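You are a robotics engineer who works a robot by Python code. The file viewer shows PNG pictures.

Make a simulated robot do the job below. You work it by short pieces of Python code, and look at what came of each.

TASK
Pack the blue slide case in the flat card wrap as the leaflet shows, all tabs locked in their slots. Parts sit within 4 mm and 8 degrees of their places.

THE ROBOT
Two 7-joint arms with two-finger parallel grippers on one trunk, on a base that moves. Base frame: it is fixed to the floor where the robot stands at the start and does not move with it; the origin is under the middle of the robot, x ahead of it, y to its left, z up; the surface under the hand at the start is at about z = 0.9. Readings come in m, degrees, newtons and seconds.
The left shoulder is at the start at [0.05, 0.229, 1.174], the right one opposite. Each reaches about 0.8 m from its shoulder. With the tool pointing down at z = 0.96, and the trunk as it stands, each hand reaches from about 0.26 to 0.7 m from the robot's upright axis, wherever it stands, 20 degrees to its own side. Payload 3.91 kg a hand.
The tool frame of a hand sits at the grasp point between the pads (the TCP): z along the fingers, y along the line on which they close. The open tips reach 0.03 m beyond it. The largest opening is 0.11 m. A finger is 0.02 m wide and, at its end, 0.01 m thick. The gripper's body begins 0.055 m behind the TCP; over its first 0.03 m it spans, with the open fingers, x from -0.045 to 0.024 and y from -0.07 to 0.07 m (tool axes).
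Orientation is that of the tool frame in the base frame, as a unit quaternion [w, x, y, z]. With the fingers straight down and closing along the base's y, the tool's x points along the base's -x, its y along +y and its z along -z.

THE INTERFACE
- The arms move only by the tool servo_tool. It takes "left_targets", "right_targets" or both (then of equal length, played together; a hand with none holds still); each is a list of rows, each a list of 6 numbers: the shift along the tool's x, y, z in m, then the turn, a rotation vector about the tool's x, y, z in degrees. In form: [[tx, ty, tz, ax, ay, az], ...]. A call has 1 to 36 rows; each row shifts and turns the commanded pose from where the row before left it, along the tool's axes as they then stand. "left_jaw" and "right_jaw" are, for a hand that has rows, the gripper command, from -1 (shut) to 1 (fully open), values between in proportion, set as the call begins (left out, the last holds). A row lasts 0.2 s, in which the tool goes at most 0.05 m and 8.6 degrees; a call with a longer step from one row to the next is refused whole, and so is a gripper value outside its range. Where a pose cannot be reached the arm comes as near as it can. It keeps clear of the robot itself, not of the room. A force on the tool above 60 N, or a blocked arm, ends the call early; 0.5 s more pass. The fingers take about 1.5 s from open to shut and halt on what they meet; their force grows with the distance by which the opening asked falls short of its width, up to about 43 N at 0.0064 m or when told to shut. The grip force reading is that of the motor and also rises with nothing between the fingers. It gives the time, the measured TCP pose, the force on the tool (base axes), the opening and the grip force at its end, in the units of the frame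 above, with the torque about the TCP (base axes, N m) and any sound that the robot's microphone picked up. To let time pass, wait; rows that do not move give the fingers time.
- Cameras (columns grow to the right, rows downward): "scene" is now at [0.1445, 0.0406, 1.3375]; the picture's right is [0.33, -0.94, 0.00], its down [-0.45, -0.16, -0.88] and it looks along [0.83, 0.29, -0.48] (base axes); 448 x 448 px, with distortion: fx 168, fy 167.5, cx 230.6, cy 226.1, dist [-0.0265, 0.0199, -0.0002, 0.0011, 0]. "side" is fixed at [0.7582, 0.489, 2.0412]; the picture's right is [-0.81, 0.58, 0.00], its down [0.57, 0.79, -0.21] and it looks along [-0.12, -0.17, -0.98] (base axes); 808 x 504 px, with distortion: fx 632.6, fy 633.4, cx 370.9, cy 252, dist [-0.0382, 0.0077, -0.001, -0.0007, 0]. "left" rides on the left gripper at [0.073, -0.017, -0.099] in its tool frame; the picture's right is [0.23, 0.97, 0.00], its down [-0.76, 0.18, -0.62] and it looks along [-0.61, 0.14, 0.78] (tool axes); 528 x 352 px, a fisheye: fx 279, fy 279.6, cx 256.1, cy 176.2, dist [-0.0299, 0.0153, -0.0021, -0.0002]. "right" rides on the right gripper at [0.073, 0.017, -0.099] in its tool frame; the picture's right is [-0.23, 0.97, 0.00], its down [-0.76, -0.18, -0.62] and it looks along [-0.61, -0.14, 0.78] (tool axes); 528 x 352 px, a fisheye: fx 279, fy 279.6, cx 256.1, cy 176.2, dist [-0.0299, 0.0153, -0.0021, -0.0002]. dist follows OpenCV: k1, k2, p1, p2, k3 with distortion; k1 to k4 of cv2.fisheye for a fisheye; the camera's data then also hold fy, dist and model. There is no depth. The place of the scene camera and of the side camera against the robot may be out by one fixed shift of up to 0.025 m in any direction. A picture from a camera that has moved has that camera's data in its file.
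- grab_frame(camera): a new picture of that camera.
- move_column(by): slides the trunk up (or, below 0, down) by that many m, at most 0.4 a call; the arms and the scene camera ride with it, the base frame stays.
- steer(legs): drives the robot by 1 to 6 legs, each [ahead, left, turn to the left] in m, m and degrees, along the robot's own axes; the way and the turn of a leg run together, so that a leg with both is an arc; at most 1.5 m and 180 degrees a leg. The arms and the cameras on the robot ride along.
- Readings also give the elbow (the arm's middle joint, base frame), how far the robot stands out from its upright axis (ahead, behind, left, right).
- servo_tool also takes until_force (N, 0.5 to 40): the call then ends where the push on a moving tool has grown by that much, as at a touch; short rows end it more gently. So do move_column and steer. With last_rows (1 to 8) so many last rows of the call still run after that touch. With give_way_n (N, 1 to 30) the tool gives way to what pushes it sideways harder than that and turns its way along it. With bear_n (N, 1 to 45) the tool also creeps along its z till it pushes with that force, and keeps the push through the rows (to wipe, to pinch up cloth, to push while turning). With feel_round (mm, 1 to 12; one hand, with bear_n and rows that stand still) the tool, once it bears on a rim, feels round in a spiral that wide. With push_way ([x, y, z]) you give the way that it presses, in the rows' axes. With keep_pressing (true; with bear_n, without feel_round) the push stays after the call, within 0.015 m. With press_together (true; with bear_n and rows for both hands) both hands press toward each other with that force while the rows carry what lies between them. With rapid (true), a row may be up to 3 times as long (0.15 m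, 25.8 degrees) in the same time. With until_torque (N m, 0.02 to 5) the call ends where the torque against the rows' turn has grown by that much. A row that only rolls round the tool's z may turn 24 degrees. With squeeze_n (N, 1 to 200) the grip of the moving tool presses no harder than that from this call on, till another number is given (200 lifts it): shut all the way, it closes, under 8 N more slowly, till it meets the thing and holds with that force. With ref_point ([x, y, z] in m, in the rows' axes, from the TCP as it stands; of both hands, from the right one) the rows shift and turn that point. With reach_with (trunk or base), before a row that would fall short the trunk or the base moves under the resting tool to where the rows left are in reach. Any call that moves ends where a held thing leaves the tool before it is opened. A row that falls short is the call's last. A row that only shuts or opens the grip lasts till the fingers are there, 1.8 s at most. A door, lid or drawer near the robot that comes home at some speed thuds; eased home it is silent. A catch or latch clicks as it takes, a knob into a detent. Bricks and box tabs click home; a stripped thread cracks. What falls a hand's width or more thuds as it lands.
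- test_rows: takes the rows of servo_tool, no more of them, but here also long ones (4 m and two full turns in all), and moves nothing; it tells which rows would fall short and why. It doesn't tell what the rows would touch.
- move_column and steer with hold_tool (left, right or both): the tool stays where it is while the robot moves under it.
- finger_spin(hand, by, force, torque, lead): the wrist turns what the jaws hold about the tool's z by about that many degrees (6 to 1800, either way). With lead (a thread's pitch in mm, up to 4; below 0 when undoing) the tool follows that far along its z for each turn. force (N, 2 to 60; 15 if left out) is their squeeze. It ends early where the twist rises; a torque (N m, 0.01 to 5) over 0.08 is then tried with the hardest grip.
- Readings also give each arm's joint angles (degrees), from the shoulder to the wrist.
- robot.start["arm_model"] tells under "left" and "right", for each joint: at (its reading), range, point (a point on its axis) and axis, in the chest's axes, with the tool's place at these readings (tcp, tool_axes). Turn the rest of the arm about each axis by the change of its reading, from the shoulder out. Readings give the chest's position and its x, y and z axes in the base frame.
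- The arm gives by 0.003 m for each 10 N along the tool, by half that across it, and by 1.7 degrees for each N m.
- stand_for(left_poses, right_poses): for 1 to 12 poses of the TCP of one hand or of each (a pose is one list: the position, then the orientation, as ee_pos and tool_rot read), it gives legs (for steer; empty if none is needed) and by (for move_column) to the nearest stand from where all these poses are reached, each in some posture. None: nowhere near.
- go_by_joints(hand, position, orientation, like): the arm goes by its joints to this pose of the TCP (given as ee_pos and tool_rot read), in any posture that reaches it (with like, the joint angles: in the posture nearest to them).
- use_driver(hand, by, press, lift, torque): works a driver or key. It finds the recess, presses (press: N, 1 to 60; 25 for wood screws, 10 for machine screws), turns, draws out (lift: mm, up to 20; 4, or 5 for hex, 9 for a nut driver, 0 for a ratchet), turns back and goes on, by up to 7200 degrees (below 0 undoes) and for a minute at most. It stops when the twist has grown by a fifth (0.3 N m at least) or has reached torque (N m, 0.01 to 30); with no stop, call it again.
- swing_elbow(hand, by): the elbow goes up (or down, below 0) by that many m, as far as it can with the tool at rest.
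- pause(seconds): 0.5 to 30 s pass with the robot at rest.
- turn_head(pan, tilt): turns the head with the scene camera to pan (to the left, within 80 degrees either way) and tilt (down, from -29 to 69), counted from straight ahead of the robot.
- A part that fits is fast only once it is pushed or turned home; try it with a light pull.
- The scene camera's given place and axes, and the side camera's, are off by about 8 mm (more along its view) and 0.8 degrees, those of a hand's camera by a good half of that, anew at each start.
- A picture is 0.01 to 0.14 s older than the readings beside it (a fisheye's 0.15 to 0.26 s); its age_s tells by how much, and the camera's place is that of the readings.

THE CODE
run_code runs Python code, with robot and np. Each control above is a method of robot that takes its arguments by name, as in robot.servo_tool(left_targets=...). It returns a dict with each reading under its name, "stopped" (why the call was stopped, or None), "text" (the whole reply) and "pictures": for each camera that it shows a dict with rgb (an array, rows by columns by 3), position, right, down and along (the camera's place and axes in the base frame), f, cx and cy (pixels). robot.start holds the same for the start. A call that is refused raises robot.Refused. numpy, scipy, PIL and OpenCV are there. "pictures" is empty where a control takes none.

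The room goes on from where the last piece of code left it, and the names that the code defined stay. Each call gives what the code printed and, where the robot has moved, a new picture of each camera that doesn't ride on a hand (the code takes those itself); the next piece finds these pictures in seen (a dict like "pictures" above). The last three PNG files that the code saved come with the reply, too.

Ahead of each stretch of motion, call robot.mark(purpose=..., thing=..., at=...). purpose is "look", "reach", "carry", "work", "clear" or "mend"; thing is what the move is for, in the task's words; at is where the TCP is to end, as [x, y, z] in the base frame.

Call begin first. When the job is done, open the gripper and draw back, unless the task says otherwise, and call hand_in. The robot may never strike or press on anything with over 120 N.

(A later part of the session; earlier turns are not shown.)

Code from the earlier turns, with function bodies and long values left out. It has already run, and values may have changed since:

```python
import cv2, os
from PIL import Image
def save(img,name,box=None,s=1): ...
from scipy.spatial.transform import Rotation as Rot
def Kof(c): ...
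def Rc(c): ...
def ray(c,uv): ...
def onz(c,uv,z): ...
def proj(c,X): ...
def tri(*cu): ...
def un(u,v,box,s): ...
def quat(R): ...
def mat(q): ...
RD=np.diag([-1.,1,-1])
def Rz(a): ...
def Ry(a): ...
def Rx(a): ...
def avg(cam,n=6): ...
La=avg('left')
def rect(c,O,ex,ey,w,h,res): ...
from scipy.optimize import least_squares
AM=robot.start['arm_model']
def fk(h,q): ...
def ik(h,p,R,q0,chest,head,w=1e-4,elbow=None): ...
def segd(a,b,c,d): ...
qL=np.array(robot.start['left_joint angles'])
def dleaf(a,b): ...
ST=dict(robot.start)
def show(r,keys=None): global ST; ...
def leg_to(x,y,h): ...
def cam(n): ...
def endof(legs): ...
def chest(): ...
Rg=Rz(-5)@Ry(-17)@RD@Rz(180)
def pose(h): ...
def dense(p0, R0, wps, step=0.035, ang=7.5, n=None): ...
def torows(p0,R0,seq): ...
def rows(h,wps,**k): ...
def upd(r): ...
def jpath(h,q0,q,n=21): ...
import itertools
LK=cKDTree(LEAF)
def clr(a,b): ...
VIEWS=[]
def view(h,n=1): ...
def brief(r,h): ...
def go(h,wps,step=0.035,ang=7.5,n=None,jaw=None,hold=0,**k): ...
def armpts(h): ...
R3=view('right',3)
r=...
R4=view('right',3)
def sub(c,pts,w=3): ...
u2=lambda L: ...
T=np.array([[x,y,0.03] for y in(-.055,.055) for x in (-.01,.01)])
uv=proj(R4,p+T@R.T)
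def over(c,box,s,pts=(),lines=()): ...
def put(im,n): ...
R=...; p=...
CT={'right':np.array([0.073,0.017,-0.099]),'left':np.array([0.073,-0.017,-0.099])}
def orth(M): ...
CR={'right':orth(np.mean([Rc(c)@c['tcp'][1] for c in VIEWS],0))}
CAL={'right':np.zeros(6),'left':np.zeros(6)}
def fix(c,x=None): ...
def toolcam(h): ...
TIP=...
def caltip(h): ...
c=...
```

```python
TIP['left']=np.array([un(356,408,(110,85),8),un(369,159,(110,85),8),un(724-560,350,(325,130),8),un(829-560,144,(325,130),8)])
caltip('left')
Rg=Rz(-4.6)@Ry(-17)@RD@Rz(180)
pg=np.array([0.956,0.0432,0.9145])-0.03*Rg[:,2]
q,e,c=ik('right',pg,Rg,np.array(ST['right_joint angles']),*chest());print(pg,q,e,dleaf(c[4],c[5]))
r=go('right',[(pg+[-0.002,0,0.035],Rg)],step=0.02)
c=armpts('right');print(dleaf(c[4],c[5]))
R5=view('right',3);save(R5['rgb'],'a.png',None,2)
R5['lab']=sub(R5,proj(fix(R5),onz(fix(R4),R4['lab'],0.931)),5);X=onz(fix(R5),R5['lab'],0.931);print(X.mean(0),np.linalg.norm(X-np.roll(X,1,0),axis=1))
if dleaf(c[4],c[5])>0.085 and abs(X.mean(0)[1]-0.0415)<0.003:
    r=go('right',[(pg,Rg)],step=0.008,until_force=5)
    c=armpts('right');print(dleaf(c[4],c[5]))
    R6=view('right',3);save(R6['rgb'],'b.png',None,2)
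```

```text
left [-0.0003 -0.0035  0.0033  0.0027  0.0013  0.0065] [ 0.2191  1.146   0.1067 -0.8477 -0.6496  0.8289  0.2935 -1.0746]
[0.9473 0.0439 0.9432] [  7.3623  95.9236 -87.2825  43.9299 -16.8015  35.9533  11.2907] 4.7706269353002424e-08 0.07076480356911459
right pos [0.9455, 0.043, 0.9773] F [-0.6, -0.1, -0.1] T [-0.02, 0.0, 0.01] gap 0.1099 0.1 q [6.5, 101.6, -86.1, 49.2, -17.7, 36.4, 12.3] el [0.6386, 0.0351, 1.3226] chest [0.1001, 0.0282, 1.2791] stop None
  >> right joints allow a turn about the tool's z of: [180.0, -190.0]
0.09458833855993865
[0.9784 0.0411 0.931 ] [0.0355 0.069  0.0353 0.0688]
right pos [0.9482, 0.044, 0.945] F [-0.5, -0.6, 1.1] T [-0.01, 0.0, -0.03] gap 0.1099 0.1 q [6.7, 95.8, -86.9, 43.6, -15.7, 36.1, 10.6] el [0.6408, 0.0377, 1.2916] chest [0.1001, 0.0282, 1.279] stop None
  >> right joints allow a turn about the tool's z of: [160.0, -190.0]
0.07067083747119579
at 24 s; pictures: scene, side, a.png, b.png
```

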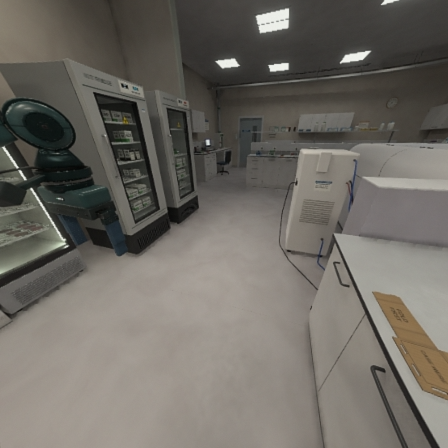

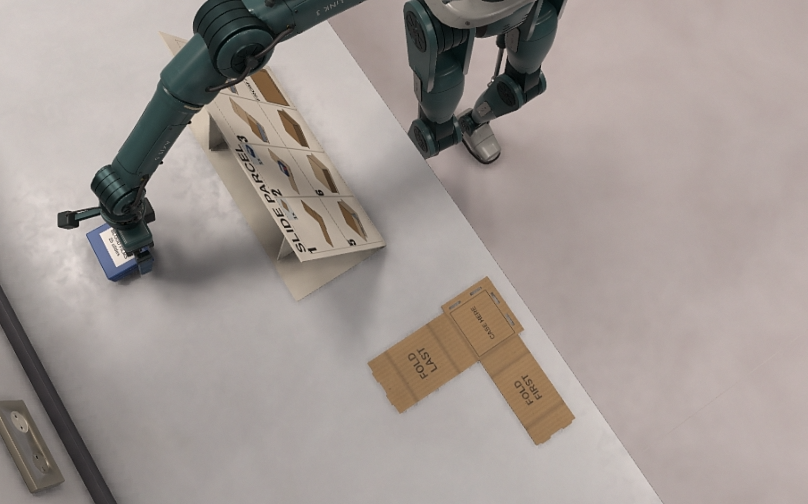

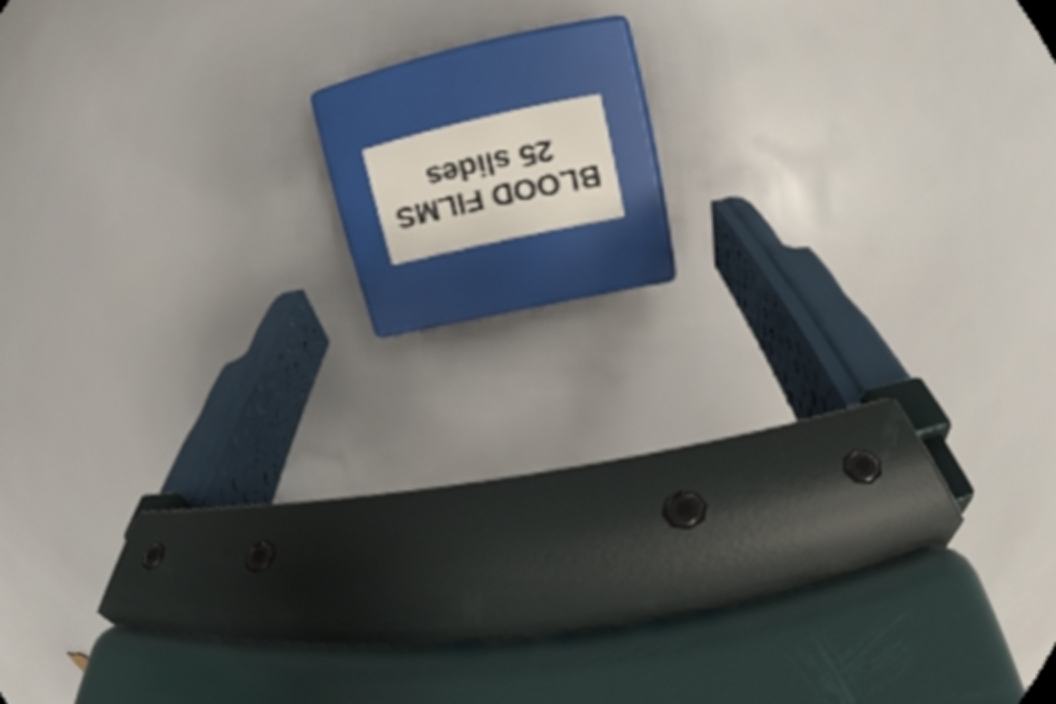

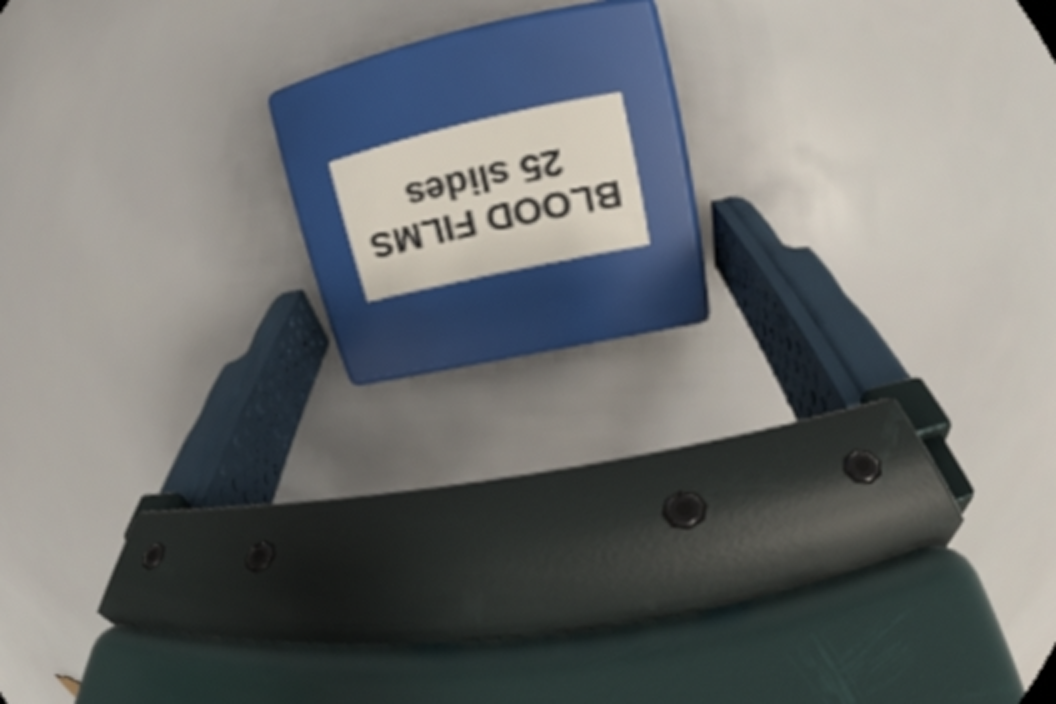

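```python
R6['lab']=sub(R6,u2([(329,163),(622,92),(651,243),(368,302)]),5)
Z=[0]*6
r=robot.servo_tool(right_targets=[Z],right_jaw=-1,squeeze_n=30);brief(r,'right')
R7=view('right',3);R7['lab']=sub(R7,R6['lab'],6);print(R7['lab']-R6['lab'])
PG=pose('right')
if 0.085<ST['right_finger_gap']<0.1 and ST['right_grasp_force']>15:
    robot.mark(purpose='carry',thing='blue slide case',at=[0.49,0.53,0.947])
    r=go('right',[(PG[0]+[-0.002,0,0.03],Rg),([0.915,0.045,1.12],Rg)],step=0.025)
    R8=view('right',3);R8['lab']=sub(R8,R7['lab'],6);print(R8['lab']-R7['lab']);save(R8['rgb'],'a.png',None,2)
```

```text
right pos [0.9481, 0.0439, 0.945] F [-0.6, 0.2, -0.3] T [0.01, 0.0, 0.0] gap 0.0966 27.6 q [6.7, 95.8, -86.9, 43.6, -15.7, 36.0, 10.6] el [0.6408, 0.0377, 1.2916] chest [0.1, 0.0282, 1.279] stop None
  >> right joints allow a turn about the tool's z of: [160.0, -190.0]
[[0. 0.]
 [0. 0.]
 [0. 0.]
 [0. 0.]]
right pos [0.9155, 0.0455, 1.1175] F [0.2, -0.4, -1.2] T [0.03, 0.06, 0.02] gap 0.0966 28.1 q [5.6, 125.2, -83.7, 68.1, -17.6, 41.8, 13.9] el [0.5957, 0.0271, 1.44] chest [0.1001, 0.0282, 1.279] stop None
  >> right joints allow a turn about the tool's z of: [200.0, -210.0]
[[0. 0.]
 [0. 0.]
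 [0. 0.]
 [0. 0.]]
at 27 s; pictures: scene, side, a.png
```

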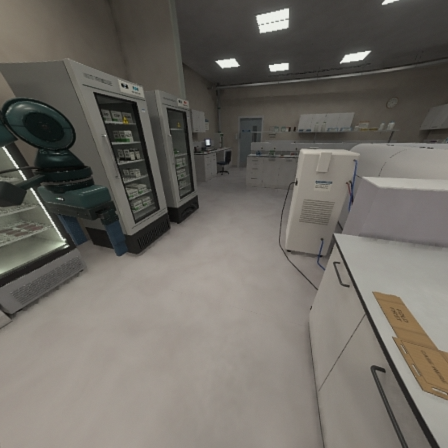

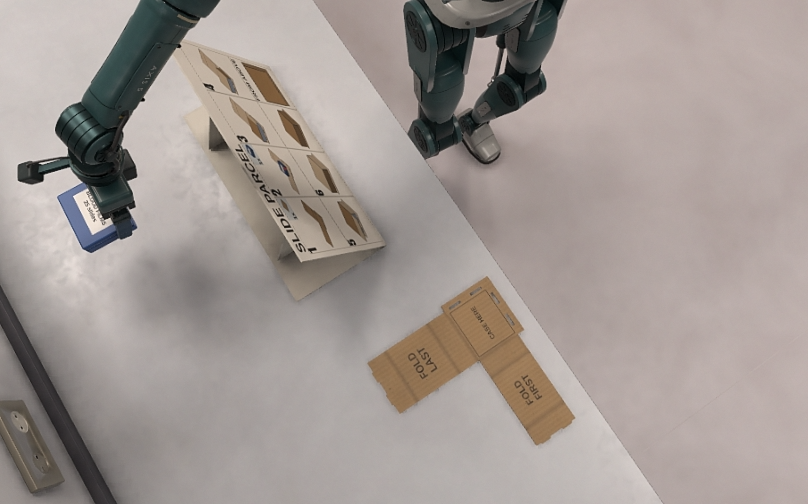

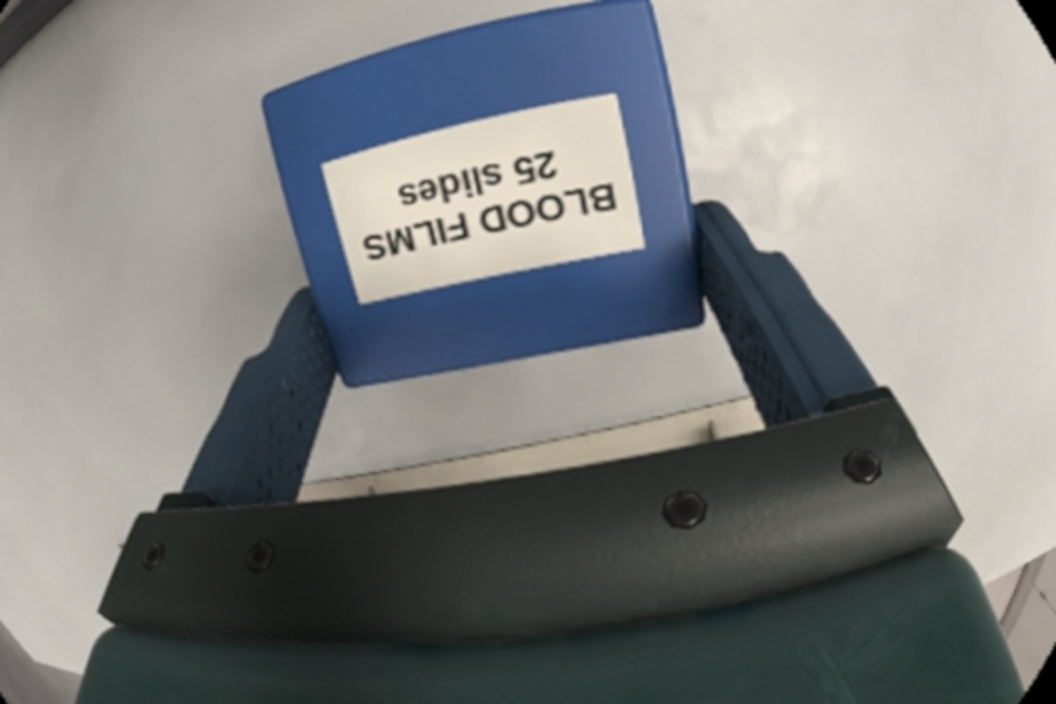

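```python
WO=np.array([0.5225,0.5286,0.9]);WY=-2.6
def W(x,y,z): return WO+Rz(WY)@np.array([x,y,z])
def toW(p): return (np.array(p)-WO)@Rz(WY)
def Rcam(a): return Rz(a)@RD@Rz(180)   # tool down, camera toward wrap direction a
def tp(tip,Rw):
    R=Rz(WY)@Rw;return W(*tip)-0.03*R[:,2],R
KP={'right':[tp((-.023,0,.018),Ry(-17)@Rcam(0)),tp((0,.16,0),Rcam(90)),tp((0,.128,.078),Rx(45)@Rcam(90)),tp((0,.05,.11),Rx(92)@Rcam(90)),tp((0,-.04,.03),Rx(35)@Rcam(0)),
  tp((.155,0,0),Rcam(0)),tp((.123,0,.078),Ry(-45)@Rcam(0)),tp((.045,0,.11),Ry(-92)@Rcam(0)),tp((-.08,0,.08),Ry(-35)@Rcam(90)),tp((-.033,0,.033),Ry(-35)@Rcam(90))],
 'left':[tp((0,.085,.075),Rx(-35)@Rcam(180)),tp((0,.03,.027),Rx(-30)@Rcam(180)),tp((.09,.1,.09),Ry(30)@Rcam(90)),tp((.085,0,.075),Ry(30)@Rcam(90)),tp((.025,0,.03),Ry(30)@Rcam(90))]}
res=[]
for by,hd_,cz in itertools.product((0.45,0.52,0.59,0.66),(-30,-15,0),(1.2,1.28)):
    bx=0.408+0.05*by-0.315;tot=0;Q=[];mg=99
    for h in KP:
        q=np.array([30,80,-30,100,-70,70,20.]) if h=='right' else qL.copy()
        for p,R in KP[h]:
            q,e,c=ik(h,p,R,q,np.array([bx,by,cz]),hd_,w=1e-3);tot+=e;Q.append(q.round())
            mg=min(mg,q[3]-20,144-q[3],115-abs(q[5]))
    res.append((round(tot,3),round(mg),by,hd_,cz,Q))
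res.sort(key=lambda a:(a[0]>0.003,-a[1]))
for x in res[:10]: print(x[:5])
print(np.array(res[0][5]))
```

```text
(np.float64(0.557), 9, 0.45, -30, 1.2)
(np.float64(0.27), 9, 0.52, -15, 1.2)
(np.float64(0.248), 9, 0.66, -30, 1.2)
(np.float64(0.555), 8, 0.45, -30, 1.28)
(np.float64(0.304), 7, 0.59, -15, 1.2)
(np.float64(0.685), 6, 0.66, -15, 1.28)
(np.float64(0.213), 3, 0.45, -15, 1.2)
(np.float64(0.251), 3, 0.45, -15, 1.28)
(np.float64(0.378), 3, 0.45, 0, 1.2)
(np.float64(0.27), 3, 0.52, -30, 1.2)
[[  69.  -20.  -90.   88. -127.   87.   78.]
 [  62.  -20.  -90.   82. -119.   65.  -17.]
 [  74.  -20.  -90.   74.  -86.   44.  -30.]
 [  40.  -13.  -63.   68.  -63.   54.  -82.]
 [  63.   -8.  -76.   78.  -99.   72.   52.]
 [  76.  -20.  -90.   58. -105.   65.   51.]
 [  73.  -20.  -90.   79. -150.   70.   75.]
 [  97.  -20. -110.  104. -161.   81.  113.]
 [  65.  -20.  -90.  109. -147.  102.   -2.]
 [  55.  -20.  -90.   98. -158.   96.  -12.]
 [  29.  123.  -61.  131.  144.  -36.    6.]
 [  -9.  123.  -32.  135.  137.  -16.   21.]
 [ -39.  131.    5.   92.  143.  -80.  -63.]
 [ -50.  142.   16.   91.  151.  -74.  -56.]
 [ -50.  141.   13.  105.  148.  -61.  -51.]]
at 27 s; pictures: none, as the robot has not moved
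```

```python
def rv(a,t): return Rot.from_rotvec(np.multiply.outer(np.radians(t),a)).as_matrix()
ZM={}
for h in ('left','right'):
    m=AM[h];R=np.eye(3);ax=[]
    for i in range(7):
        a=np.array(m['axis'][i]);a/=np.linalg.norm(a);ax.append(R@a);R=R@rv(a,-m['at'][i])
    p,Rt,c=fk(h,np.zeros(7));ZM[h]=(np.round(ax),c,Rt);print(h,np.array(ax).round(3).tolist(),c.round(4).tolist(),Rt.round(3).tolist())
```

```text
left [[0.0, -1.0, 0.0], [1.0, 0.0, 0.0], [-0.0, 0.0, 1.0], [-0.0, -1.0, 0.0], [-0.0, -0.0, 1.0], [-0.0, -1.0, -0.0], [-0.0, 0.0, 1.0]] [[0.05, 0.1646, 0.0], [0.05, 0.229, 0.0], [0.05, 0.229, -0.093], [0.07, 0.229, -0.31], [0.05, 0.229, -0.406], [0.05, 0.2291, -0.61], [0.05, 0.229, -0.665]] [[-1.0, 0.0, 0.0], [0.0, 1.0, -0.0], [-0.0, -0.0, -1.0]]
right [[0.0, -1.0, 0.0], [-1.0, 0.0, 0.0], [-0.0, 0.0, -1.0], [-0.0, -1.0, -0.0], [-0.0, 0.0, -1.0], [0.0, -1.0, -0.0], [-0.0, 0.0, -1.0]] [[0.05, -0.1646, 0.0], [0.05, -0.229, 0.0], [0.05, -0.229, -0.093], [0.07, -0.229, -0.3101], [0.0501, -0.2291, -0.4061], [0.0501, -0.229, -0.6101], [0.0501, -0.229, -0.6651]] [[-1.0, -0.0, -0.0], [-0.0, 1.0, 0.0], [0.0, 0.0, -1.0]]
at 27 s; pictures: none, as the robot has not moved
```

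```python
EX,EY,EZ=np.eye(3)
def wrap(a): return (a+180)%360-180
def iks(h,p,R,ch,hd,flip=False,branch=0):
    # all swivels (0 = elbow up, + = outward); returns psi, q, elbow, margin
    sg=1 if h=='left' else -1;Rb=Rz(hd);Rl=Rb.T@R;S=np.array([.05,.229*sg,0])
    w=Rb.T@(p-ch)-0.19*Rl[:,2]-S;d=np.linalg.norm(w);a=np.hypot(.31,.02);b=np.hypot(.3,.02)
    if d>a+b: return None
    j4=180-np.degrees(np.arccos((a*a+b*b-d*d)/(2*a*b)))+np.degrees(np.arctan(.02/.31)+np.arctan(.02/.3))
    R4_=rv(-EY,j4);e0=np.array([.02,0,-.31]);w0=e0+R4_@np.array([-.02,0,-.3]);u0=w0/d;n0=e0-(e0@u0)*u0;n0/=np.linalg.norm(n0)
    u=w/d;n=EZ-u[2]*u;n/=np.linalg.norm(n);psi=np.arange(-30,211,5.)
    Ru=rv(u,-sg*psi)@(np.c_[u,n,np.cross(u,n)]@np.c_[u0,n0,np.cross(u0,n0)].T)
    E=Rot.from_matrix(Ru).as_euler('YXZ',degrees=True)
    if branch: E=np.c_[wrap(E[:,0]+180),wrap(180-E[:,1]),wrap(E[:,2]+180)]
    Wr=Rot.from_matrix(np.swapaxes(Ru@R4_,1,2)@Rl@RD.T).as_euler('ZYZ',degrees=True)
    if not flip: Wr=np.c_[wrap(Wr[:,0]+180),-Wr[:,1],wrap(Wr[:,2]+180)]
    q=np.c_[-E[:,0],sg*E[:,1],sg*E[:,2],np.full(len(psi),j4),sg*Wr[:,0],-Wr[:,1],sg*Wr[:,2]]
    rg=np.array(AM[h]['range']);mg=np.minimum(q-rg[:,0],rg[:,1]-q).min(1);mg=np.minimum(mg,j4-20)
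    return psi,q,(Ru@e0+S)@Rb.T+ch,mg
o=iks('right',*pose('right'),*chest(),branch=1);print(o[0][8],o[1][8],o[2][8])
res=[]
for by,hd_,cz,back in itertools.product((0.42,0.48,0.54,0.6,0.66),(-30,-20,-10,0,10),(1.17,1.23,1.28),(0,0.04)):
    bx=0.408+0.05*by-0.315-back;M=[];Q=[]
    for h in KP:
        for p,R in KP[h]:
            o=iks(h,p,R,np.array([bx,by,cz]),hd_,flip=(h=='left'))
            if o is None: M.append(-99);Q.append(np.zeros(8));continue
            m=np.where(o[2][:,2]>0.99,o[3],-50);i=m.argmax();M.append(round(m[i]));Q.append(np.r_[o[0][i],o[1][i]].round())
    res.append((min(M),by,hd_,cz,back,M,Q))
res.sort(key=lambda a:-a[0])
for x in res[:12]: print(x[:6])
print(np.array(res[0][6]))
```

```text
10.0 [  4.8892 125.0533 -83.7498  67.7995 -16.5313  41.7243  13.1664] [0.5958 0.0291 1.4404]
(9, 0.6, -10, 1.28, 0, [33, 9, 43, 57, 43, 17, 21, 36, 11, 20, 27, 35, 25, 12, 27])
(7, 0.6, -10, 1.23, 0, [29, 10, 44, 50, 38, 20, 27, 28, 7, 17, 24, 30, 22, 18, 28])
(6, 0.66, -20, 1.23, 0, [31, 9, 40, 54, 49, 9, 27, 28, 6, 18, 18, 27, 25, 23, 33])
(5, 0.6, -10, 1.17, 0, [26, 10, 42, 43, 35, 22, 34, 17, 5, 14, 22, 27, 18, 15, 27])
(4, 0.54, 0, 1.17, 0, [26, 11, 38, 35, 27, 29, 35, 4, 9, 16, 29, 32, 14, 8, 23])
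(4, 0.54, 0, 1.23, 0, [29, 10, 41, 42, 31, 28, 28, 17, 11, 19, 31, 36, 17, 4, 23])
(4, 0.66, -20, 1.17, 0, [28, 9, 41, 53, 46, 12, 34, 20, 4, 14, 16, 24, 22, 19, 29])
(-3, 0.42, 10, 1.17, 0, [28, -3, 37, 35, 28, 23, 29, -1, 17, 21, 43, 40, 4, -2, 22])
(-3, 0.48, 0, 1.17, 0, [28, -3, 35, 38, 31, 17, 30, 5, 19, 23, 30, 30, 14, 15, 26])
(-3, 0.54, -10, 1.17, 0, [30, -3, 34, 44, 37, 10, 29, 12, 15, 22, 20, 23, 19, 19, 29])
(-3, 0.54, -10, 1.23, 0, [30, -3, 33, 51, 40, 7, 26, 24, 17, 25, 22, 26, 22, 23, 31])
(-3, 0.6, -20, 1.17, 0, [31, -3, 31, 50, 45, -2, 28, 20, 11, 21, 13, 18, 22, 23, 31])
[[  80.   84.   15. -113.  111. -123.   71.   99.]
 [ 110.   64.  -14.  -89.   65. -116.   86.  -17.]
 [ 100.   68.   20.  -91.   96.  -91.   43.  -30.]
 [ 105.   46.   34.  -78.   86.  -17.   47. -114.]
 [  85.   75.   40. -102.  101.  -80.   44.   43.]
 [ 100.   72.   -6.  -88.   39. -105.   78.   38.]
 [  60.   97.    7. -126.  101. -142.   62.  113.]
 [ 135.   28.   21.  -84.  108.  118.   77.   90.]
 [  40.  117.  -11. -134.  133. -132.   65.   61.]
 [  70.   90.    8. -126.  122. -144.   78.   35.]
 [  75.   91.   51. -116.  117.   93.  -34.   67.]
 [  80.   81.   37. -110.  109.   79.  -39.   81.]
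 [  60.   94.   12. -122.   55.  133.  -90.  -50.]
 [  50.   89.   -8. -131.   32.  146.  -92.  -52.]
 [  80.   80.    4. -106.   56.  116.  -87.  -34.]]
at 27 s; pictures: none, as the robot has not moved
```

```python
wp=[([0.885,0.09,1.22],Rz(8)@Rg),([0.82,0.23,1.275],Rz(25)@Rg),([0.73,0.36,1.275],Rz(42)@Rg),([0.62,0.44,1.255],Rz(55)@Rg)]
p0,R0=pose('right');sq=dense(p0,R0,wp)
CASEP=(np.array([[0.979+a,0.0425+b,0.9] for a in(-.045,0,.045) for b in (-.052,0,.052)])-PG[0])@PG[1]
print(min(min(clr(a,b),LK.query(a+CASEP@b.T)[0].min()) for a,b in sq))
t=robot.test_rows(right_targets=rows('right',wp))['text'];print(t)
if t.startswith('every'):
    r=go('right',wp,step=0.04)
STAND=(0.122,0.61,-4.)
ph,Rh=tp((-.06,-0.02,.15),Ry(-17)@Rcam(0))
o=iks('right',ph,Rh,np.array([STAND[0],STAND[1],1.279]),STAND[2]);ch,hd=chest()
for i in (18,21,24,27):
    J=jpath('right',np.array(ST['right_joint angles']),o[1][i],11)
    print(o[0][i],o[1][i].round(),o[2][i],[a.round(2).tolist() for a,b,c in J[::2]],[round(np.degrees(np.arccos((b@Rg.T)[2,2]))) for a,b,c in J],min(dleaf(c[3],c[5]) for a,b,c in J),min(clr(a,b) for a,b,c in J))
R9=view('right',3);save(R9['rgb'],'a.png',None,2)
```

```text
0.06228344808688841
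every row is in reach
right pos [0.6194, 0.4406, 1.2555] F [0.1, 0.3, -1.1] T [-0.05, 0.06, -0.02] gap 0.0966 27.3 q [-10.2, 133.6, 0.1, 93.2, -58.2, 64.4, 41.6] el [0.5616, 0.1038, 1.4874] chest [0.1, 0.0285, 1.2799] stop None
  >> right joints allow a turn about the tool's z of: [140.0, -220.0]
60.0 [ 118.   24. -119.  133. -101.   65.  108.] [0.4099 0.2508 1.4047] [[0.62, 0.44, 1.25], [0.64, 0.37, 1.15], [0.52, 0.4, 1.07], [0.34, 0.42, 1.07], [0.21, 0.39, 1.09], [0.2, 0.36, 1.08]] [0, 9, 18, 28, 35, 40, 40, 36, 27, 15, 0] 0.10942042303101206 0.028019538342251484
75.0 [ 104.   29. -107.  133. -105.   78.  105.] [0.4194 0.2249 1.3392] [[0.62, 0.44, 1.25], [0.64, 0.37, 1.16], [0.54, 0.38, 1.07], [0.38, 0.4, 1.05], [0.25, 0.39, 1.07], [0.2, 0.36, 1.08]] [0, 7, 16, 24, 30, 34, 34, 31, 24, 13, 0] 0.1095744374234886 0.023287130417898243
90.0 [  88.   31.  -92.  133. -110.   92.  101.] [0.4198 0.2146 1.269 ] [[0.62, 0.44, 1.25], [0.64, 0.36, 1.16], [0.55, 0.36, 1.06], [0.41, 0.38, 1.03], [0.28, 0.38, 1.05], [0.2, 0.36, 1.08]] [0, 7, 14, 21, 27, 30, 30, 27, 21, 12, 0] 0.10312172570903362 0.02119611703210877
105.0 [  72.   30.  -78.  133. -117.  105.   95.] [0.4112 0.2203 1.1987] [[0.62, 0.44, 1.25], [0.64, 0.36, 1.15], [0.56, 0.34, 1.06], [0.43, 0.36, 1.02], [0.3, 0.37, 1.04], [0.2, 0.36, 1.08]] [0, 6, 13, 20, 25, 28, 28, 25, 19, 11, 0] 0.09705682099355895 0.019843784567199547
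at 31 s; pictures: scene, side, a.png
```

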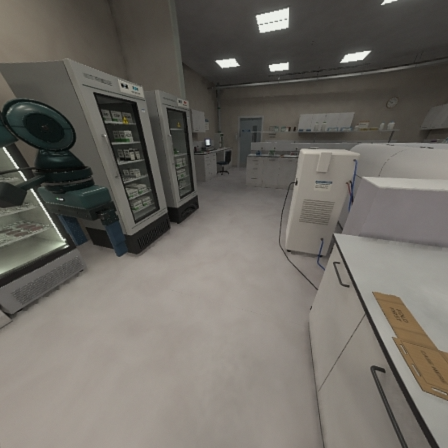

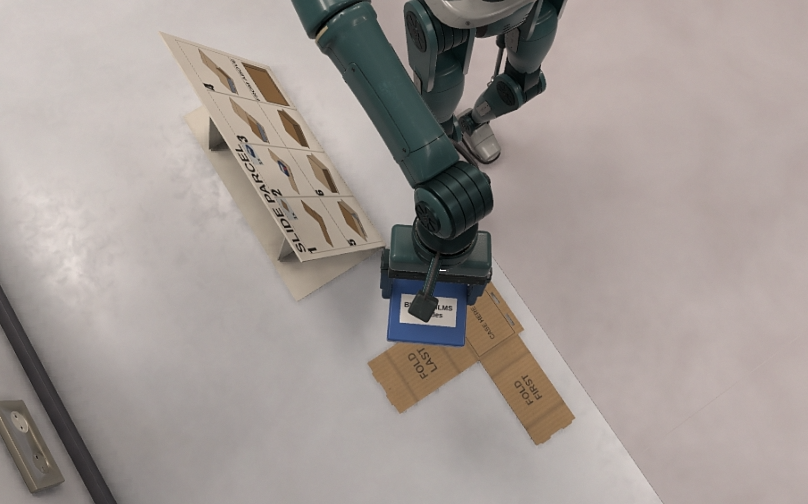

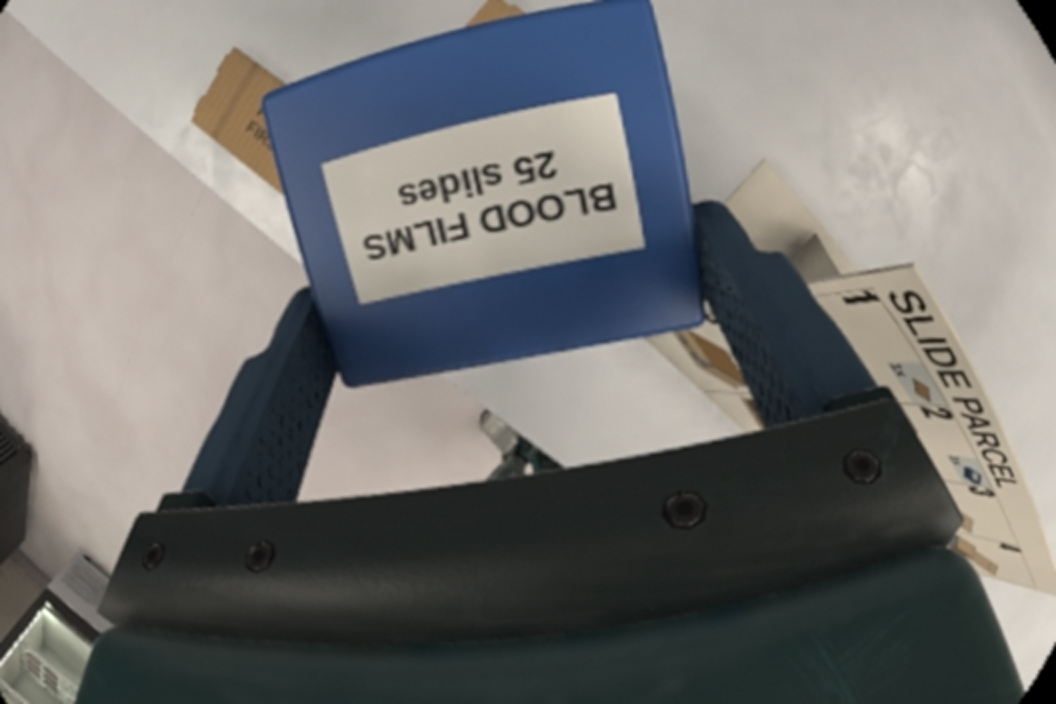

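```python
for tipp in [(0.03,-0.03,.16),(0.07,-0.03,.17),(0.1,-0.03,.18)]:
  ph,Rh=tp(tipp,Ry(-17)@Rcam(0))
  o=iks('right',ph,Rh,np.array([STAND[0],STAND[1],1.279]),STAND[2])
  for i in (21,24):
    J=jpath('right',np.array(ST['right_joint angles']),o[1][i],21)
    print(tipp,o[0][i],o[1][i].round(),[a.round(2).tolist() for a,b,c in J[::4]],round(min(a[2] for a,b,c in J),3),max([round(np.degrees(np.arccos((b@Rg.T)[2,2]))) for a,b,c in J]),round(min(dleaf(c[3],c[5]) for a,b,c in J),3),round(min(clr(a,b) for a,b,c in J),3),round(min(LK.query(a+CASEP@b.T)[0].min() for a,b,c in J),3))
```

```text
(0.03, -0.03, 0.16) 75.0 [ 104.   31. -107.  117. -101.   75.   87.] [[0.62, 0.44, 1.25], [0.66, 0.37, 1.17], [0.58, 0.39, 1.07], [0.43, 0.44, 1.04], [0.29, 0.45, 1.07], [0.21, 0.45, 1.09]] 1.043 34 0.107 0.016 0.026
(0.03, -0.03, 0.16) 90.0 [  89.   33.  -91.  117. -108.   87.   83.] [[0.62, 0.44, 1.25], [0.66, 0.37, 1.17], [0.59, 0.37, 1.07], [0.46, 0.42, 1.03], [0.32, 0.45, 1.05], [0.21, 0.45, 1.09]] 1.034 29 0.104 0.009 0.022
code31:7: RuntimeWarning: invalid value encountered in arccos
  print(tipp,o[0][i],o[1][i].round(),[a.round(2).tolist() for a,b,c in J[::4]],round(min(a[2] for a,b,c in J),3),max([round(np.degrees(np.arccos((b@Rg.T)[2,2]))) for a,b,c in J]),round(min(dleaf(c[3],c[5]) for a,b,c in J),3),round(min(clr(a,b) for a,b,c in J),3),round(min(LK.query(a+CASEP@b.T)[0].min() for a,b,c in J),3))
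Traceback (most recent call last):
  File "code31", line 7, in <module>
    print(tipp,o[0][i],o[1][i].round(),[a.round(2).tolist() for a,b,c in J[::4]],round(min(a[2] for a,b,c in J),3),max([round(np.degrees(np.arccos((b@Rg.T)[2,2]))) for a,b,c in J]),round(min(dleaf(c[3],c[5]) for a,b,c in J),3),round(min(clr(a,b) for a,b,c in J),3),round(min(LK.query(a+CASEP@b.T)[0].min() for a,b,c in J),3))
                                                                                                                        ~~~~~^^^^^^^^^^^^^^^^^^^^^^^^^^^^^^^^^^^^^^
ValueError: cannot convert float NaN to integer
at 31 s; pictures: none, as the robot has not moved
```

```python
r=robot.steer(legs=[leg_to(0.10,0.25,83)]);brief(r,'right');print(r['robot x, y, heading'])
ch,hd=chest()
ph,Rh=tp((0.0,-0.03,.15),Ry(-17)@Rcam(0))
o=iks('right',ph,Rh,np.array([STAND[0],STAND[1],1.279]),STAND[2]);qt=o[1][23]
J=jpath('right',np.array(ST['right_joint angles']),qt,21)
cl=min(clr(a,b) for a,b,c in J);ca=min(min(dleaf(c[3],c[5]),dleaf(c[1],c[3])) for a,b,c in J)
print(qt,J[-1][0],min(a[2] for a,b,c in J),cl,ca)
if r['stopped'] is None and cl>0.15 and ca>0.11:
    r=robot.go_by_joints(hand='right',position=J[-1][0].tolist(),orientation=quat(J[-1][1]),like=qt.tolist());brief(r,'right')
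save(cam('right')['rgb'],'a.png',None,2)
```

```text
right pos [0.6388, 0.632, 1.2545] F [0.2, 0.2, -2.3] T [-0.04, 0.05, 0.01] gap 0.0966 27.2 q [-10.1, 133.6, 0.0, 93.2, -58.2, 64.4, 41.5] el [0.5615, 0.2947, 1.4864] chest [0.1005, 0.2459, 1.2791] stop None
[0.0995, 0.2441, 83.2]
[  93.2138   33.3914  -97.1103  123.1068 -107.7611   83.7919   90.0052] [0.232  0.6299 1.0788] 1.0326746511268978 0.16639212451879556 0.11091624074669189
right pos [0.232, 0.6301, 1.0786] F [-0.6, 0.4, -0.8] T [-0.07, -0.01, 0.0] gap 0.0966 27.6 q [94.2, 33.4, -98.3, 123.0, -107.4, 82.8, 90.2] el [0.5162, 0.514, 1.2974] chest [0.1004, 0.2457, 1.2789] stop None
at 37 s; pictures: scene, side, a.png
```

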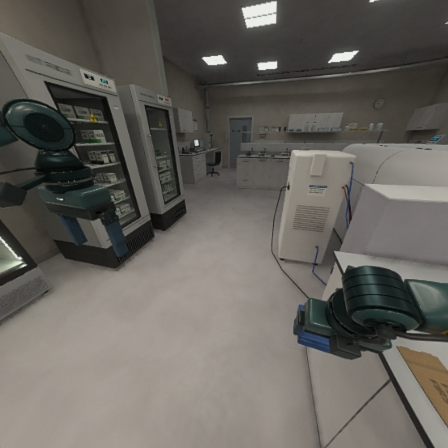

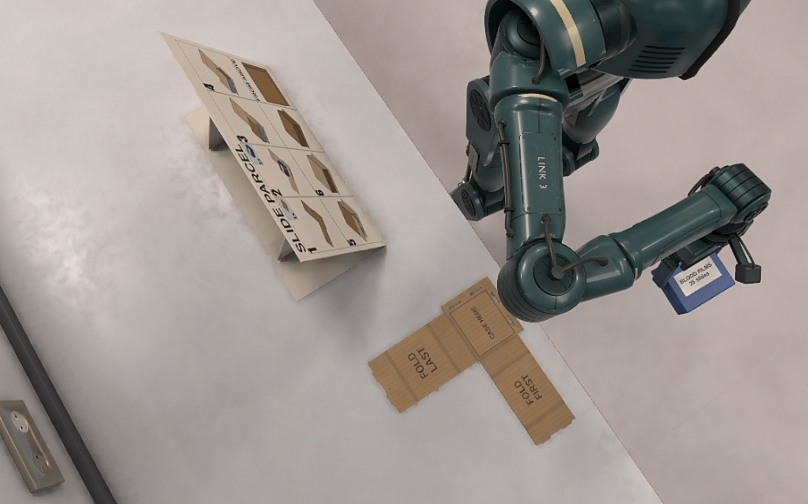

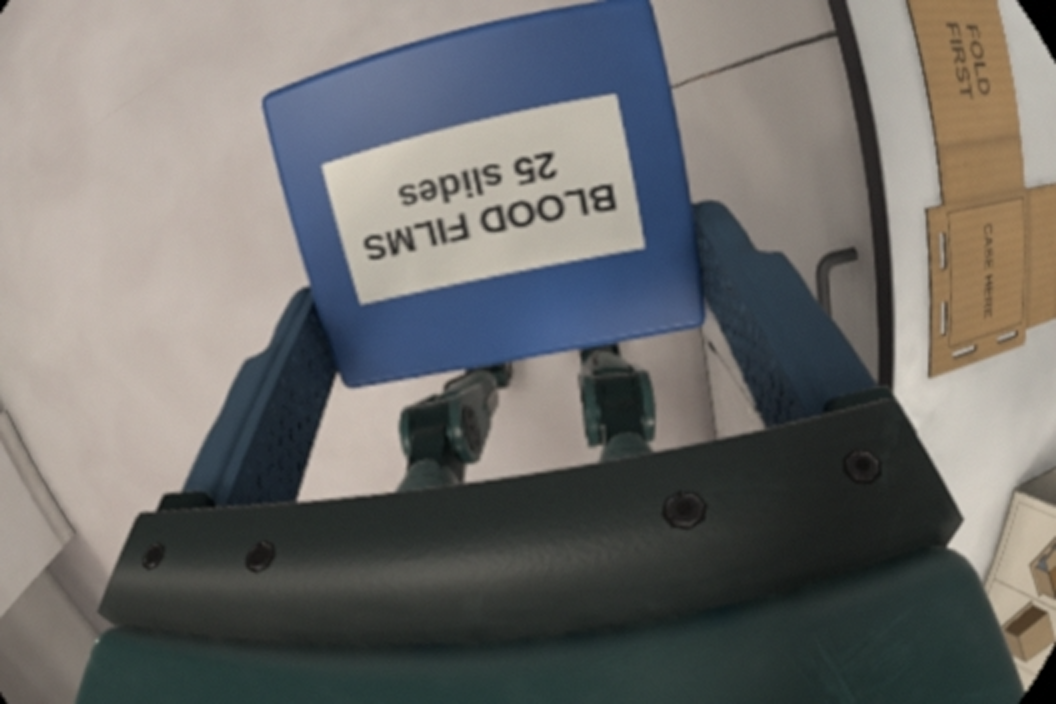

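```python
R10=view('right',4)
r=robot.steer(legs=[leg_to(0.12,0.61,-4)]);brief(r,'right');print(r['robot x, y, heading'])
r=robot.turn_head(pan=-10,tilt=55);upd(r)
R11=view('right',4);save(R11['rgb'],'a.png',None,2)
L1=view('left',4);save(L1['rgb'],'b.png',None,2)
save(R10['rgb'],'c.png',(430,0,528,200),5)
```

```text
right pos [0.5114, 0.5046, 1.0796] F [-0.1, 0.2, -1.7] T [-0.01, 0.04, -0.02] gap 0.0966 27.1 q [94.1, 33.4, -98.2, 123.1, -107.4, 82.8, 90.2] el [0.4165, 0.2121, 1.295] chest [0.1199, 0.6135, 1.2796] stop None
  >> cut short: leg 1
[0.1187, 0.6151, -3.5]
at 43 s; pictures: scene, side, a.png, b.png, c.png
```

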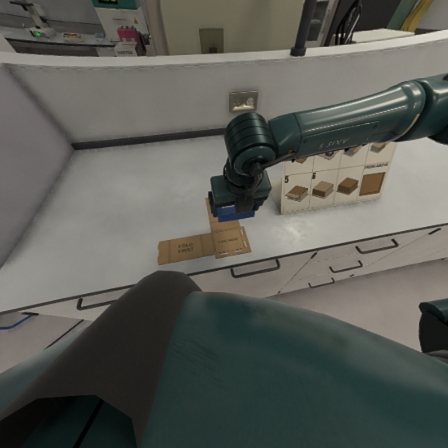

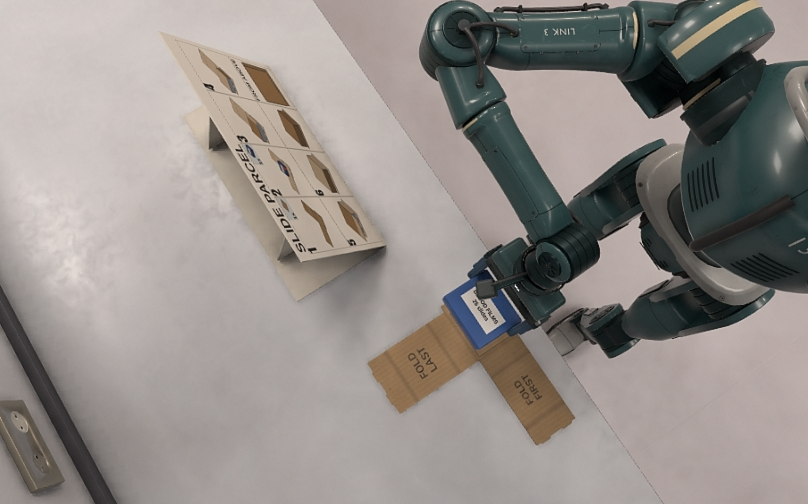

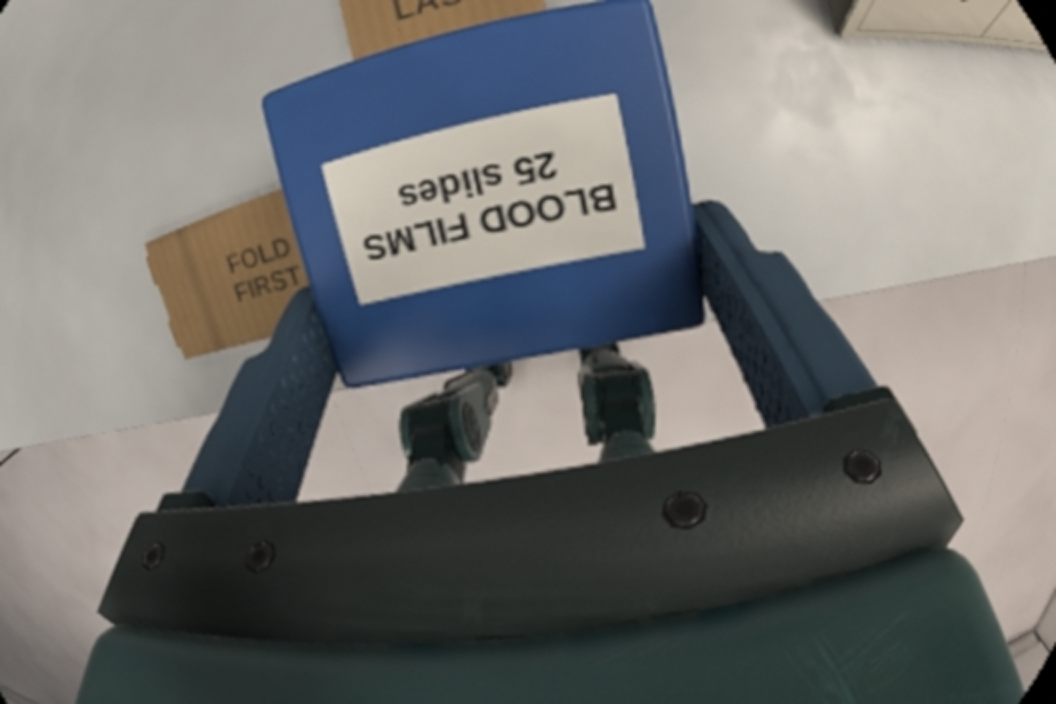

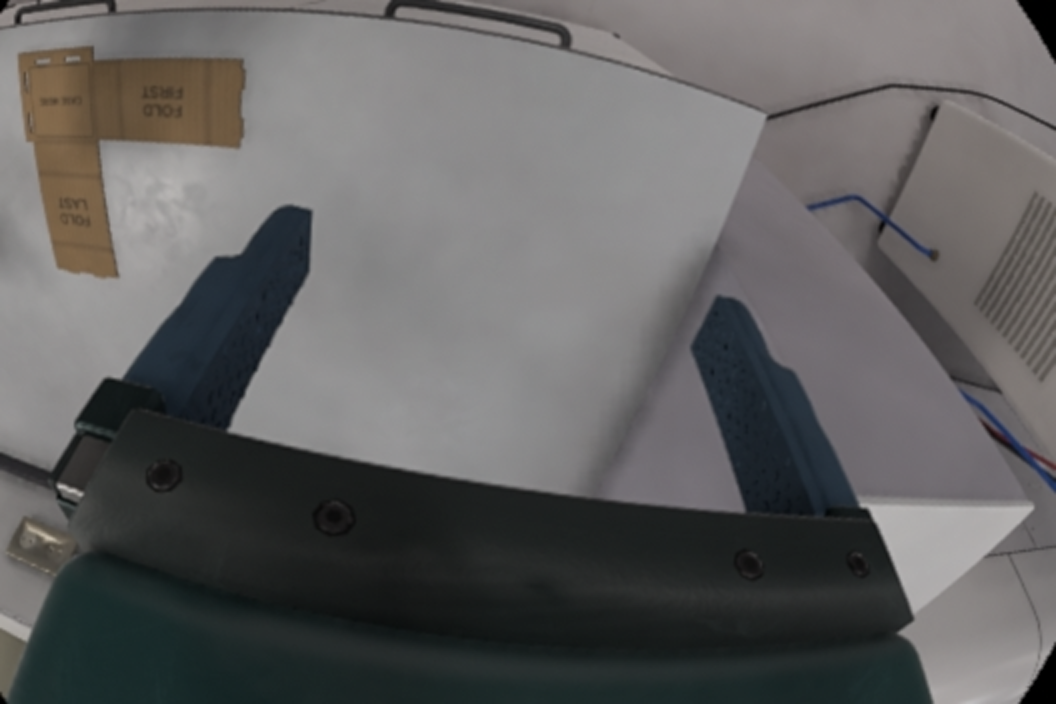

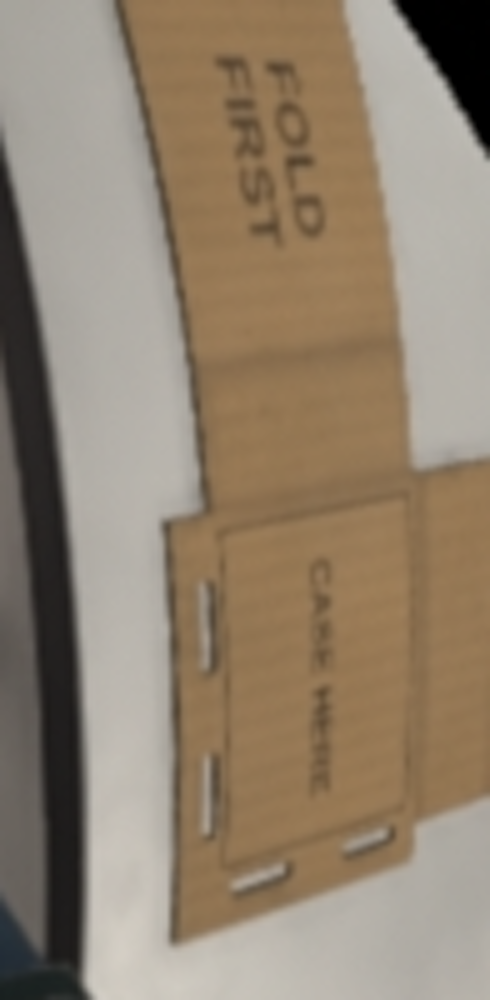

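```python
WRAP=np.array([(-57,-65.7),(46,-65.7),(46,-53.7),(212.3,-53.7),(212.3,51.3),(43.3,51.3),(43.3,226.3),(-42,226.3),(-42,51.3),(-57,51.3),(-57,-65.7)])/1000
OUT=np.array([(-39.3,-46.3),(39.3,-46.3),(39.3,46.3),(-39.3,46.3),(-39.3,-46.3)])/1000
def top(c,z=0.003,x0=0.24,y0=0.25,w=0.34,h=0.32,res=1/3000,lines=(WRAP,OUT)):
    im=rect(c,W(x0,y0,z),-Rz(WY)[:,1],-Rz(WY)[:,0],w,h,res)
    for L in lines:
        cv2.polylines(im,[(np.c_[(y0-L[:,1])/res,(x0-L[:,0])/res]*16).astype(np.int32)],False,(255,0,0),1,cv2.LINE_AA,4)
    return im
put(top(fix(R10)),'a.png');put(top(fix(L1)),'b.png');put(top(fix(R11)),'c.png')
```

```text
at 43 s; pictures: a.png, b.png, c.png
```

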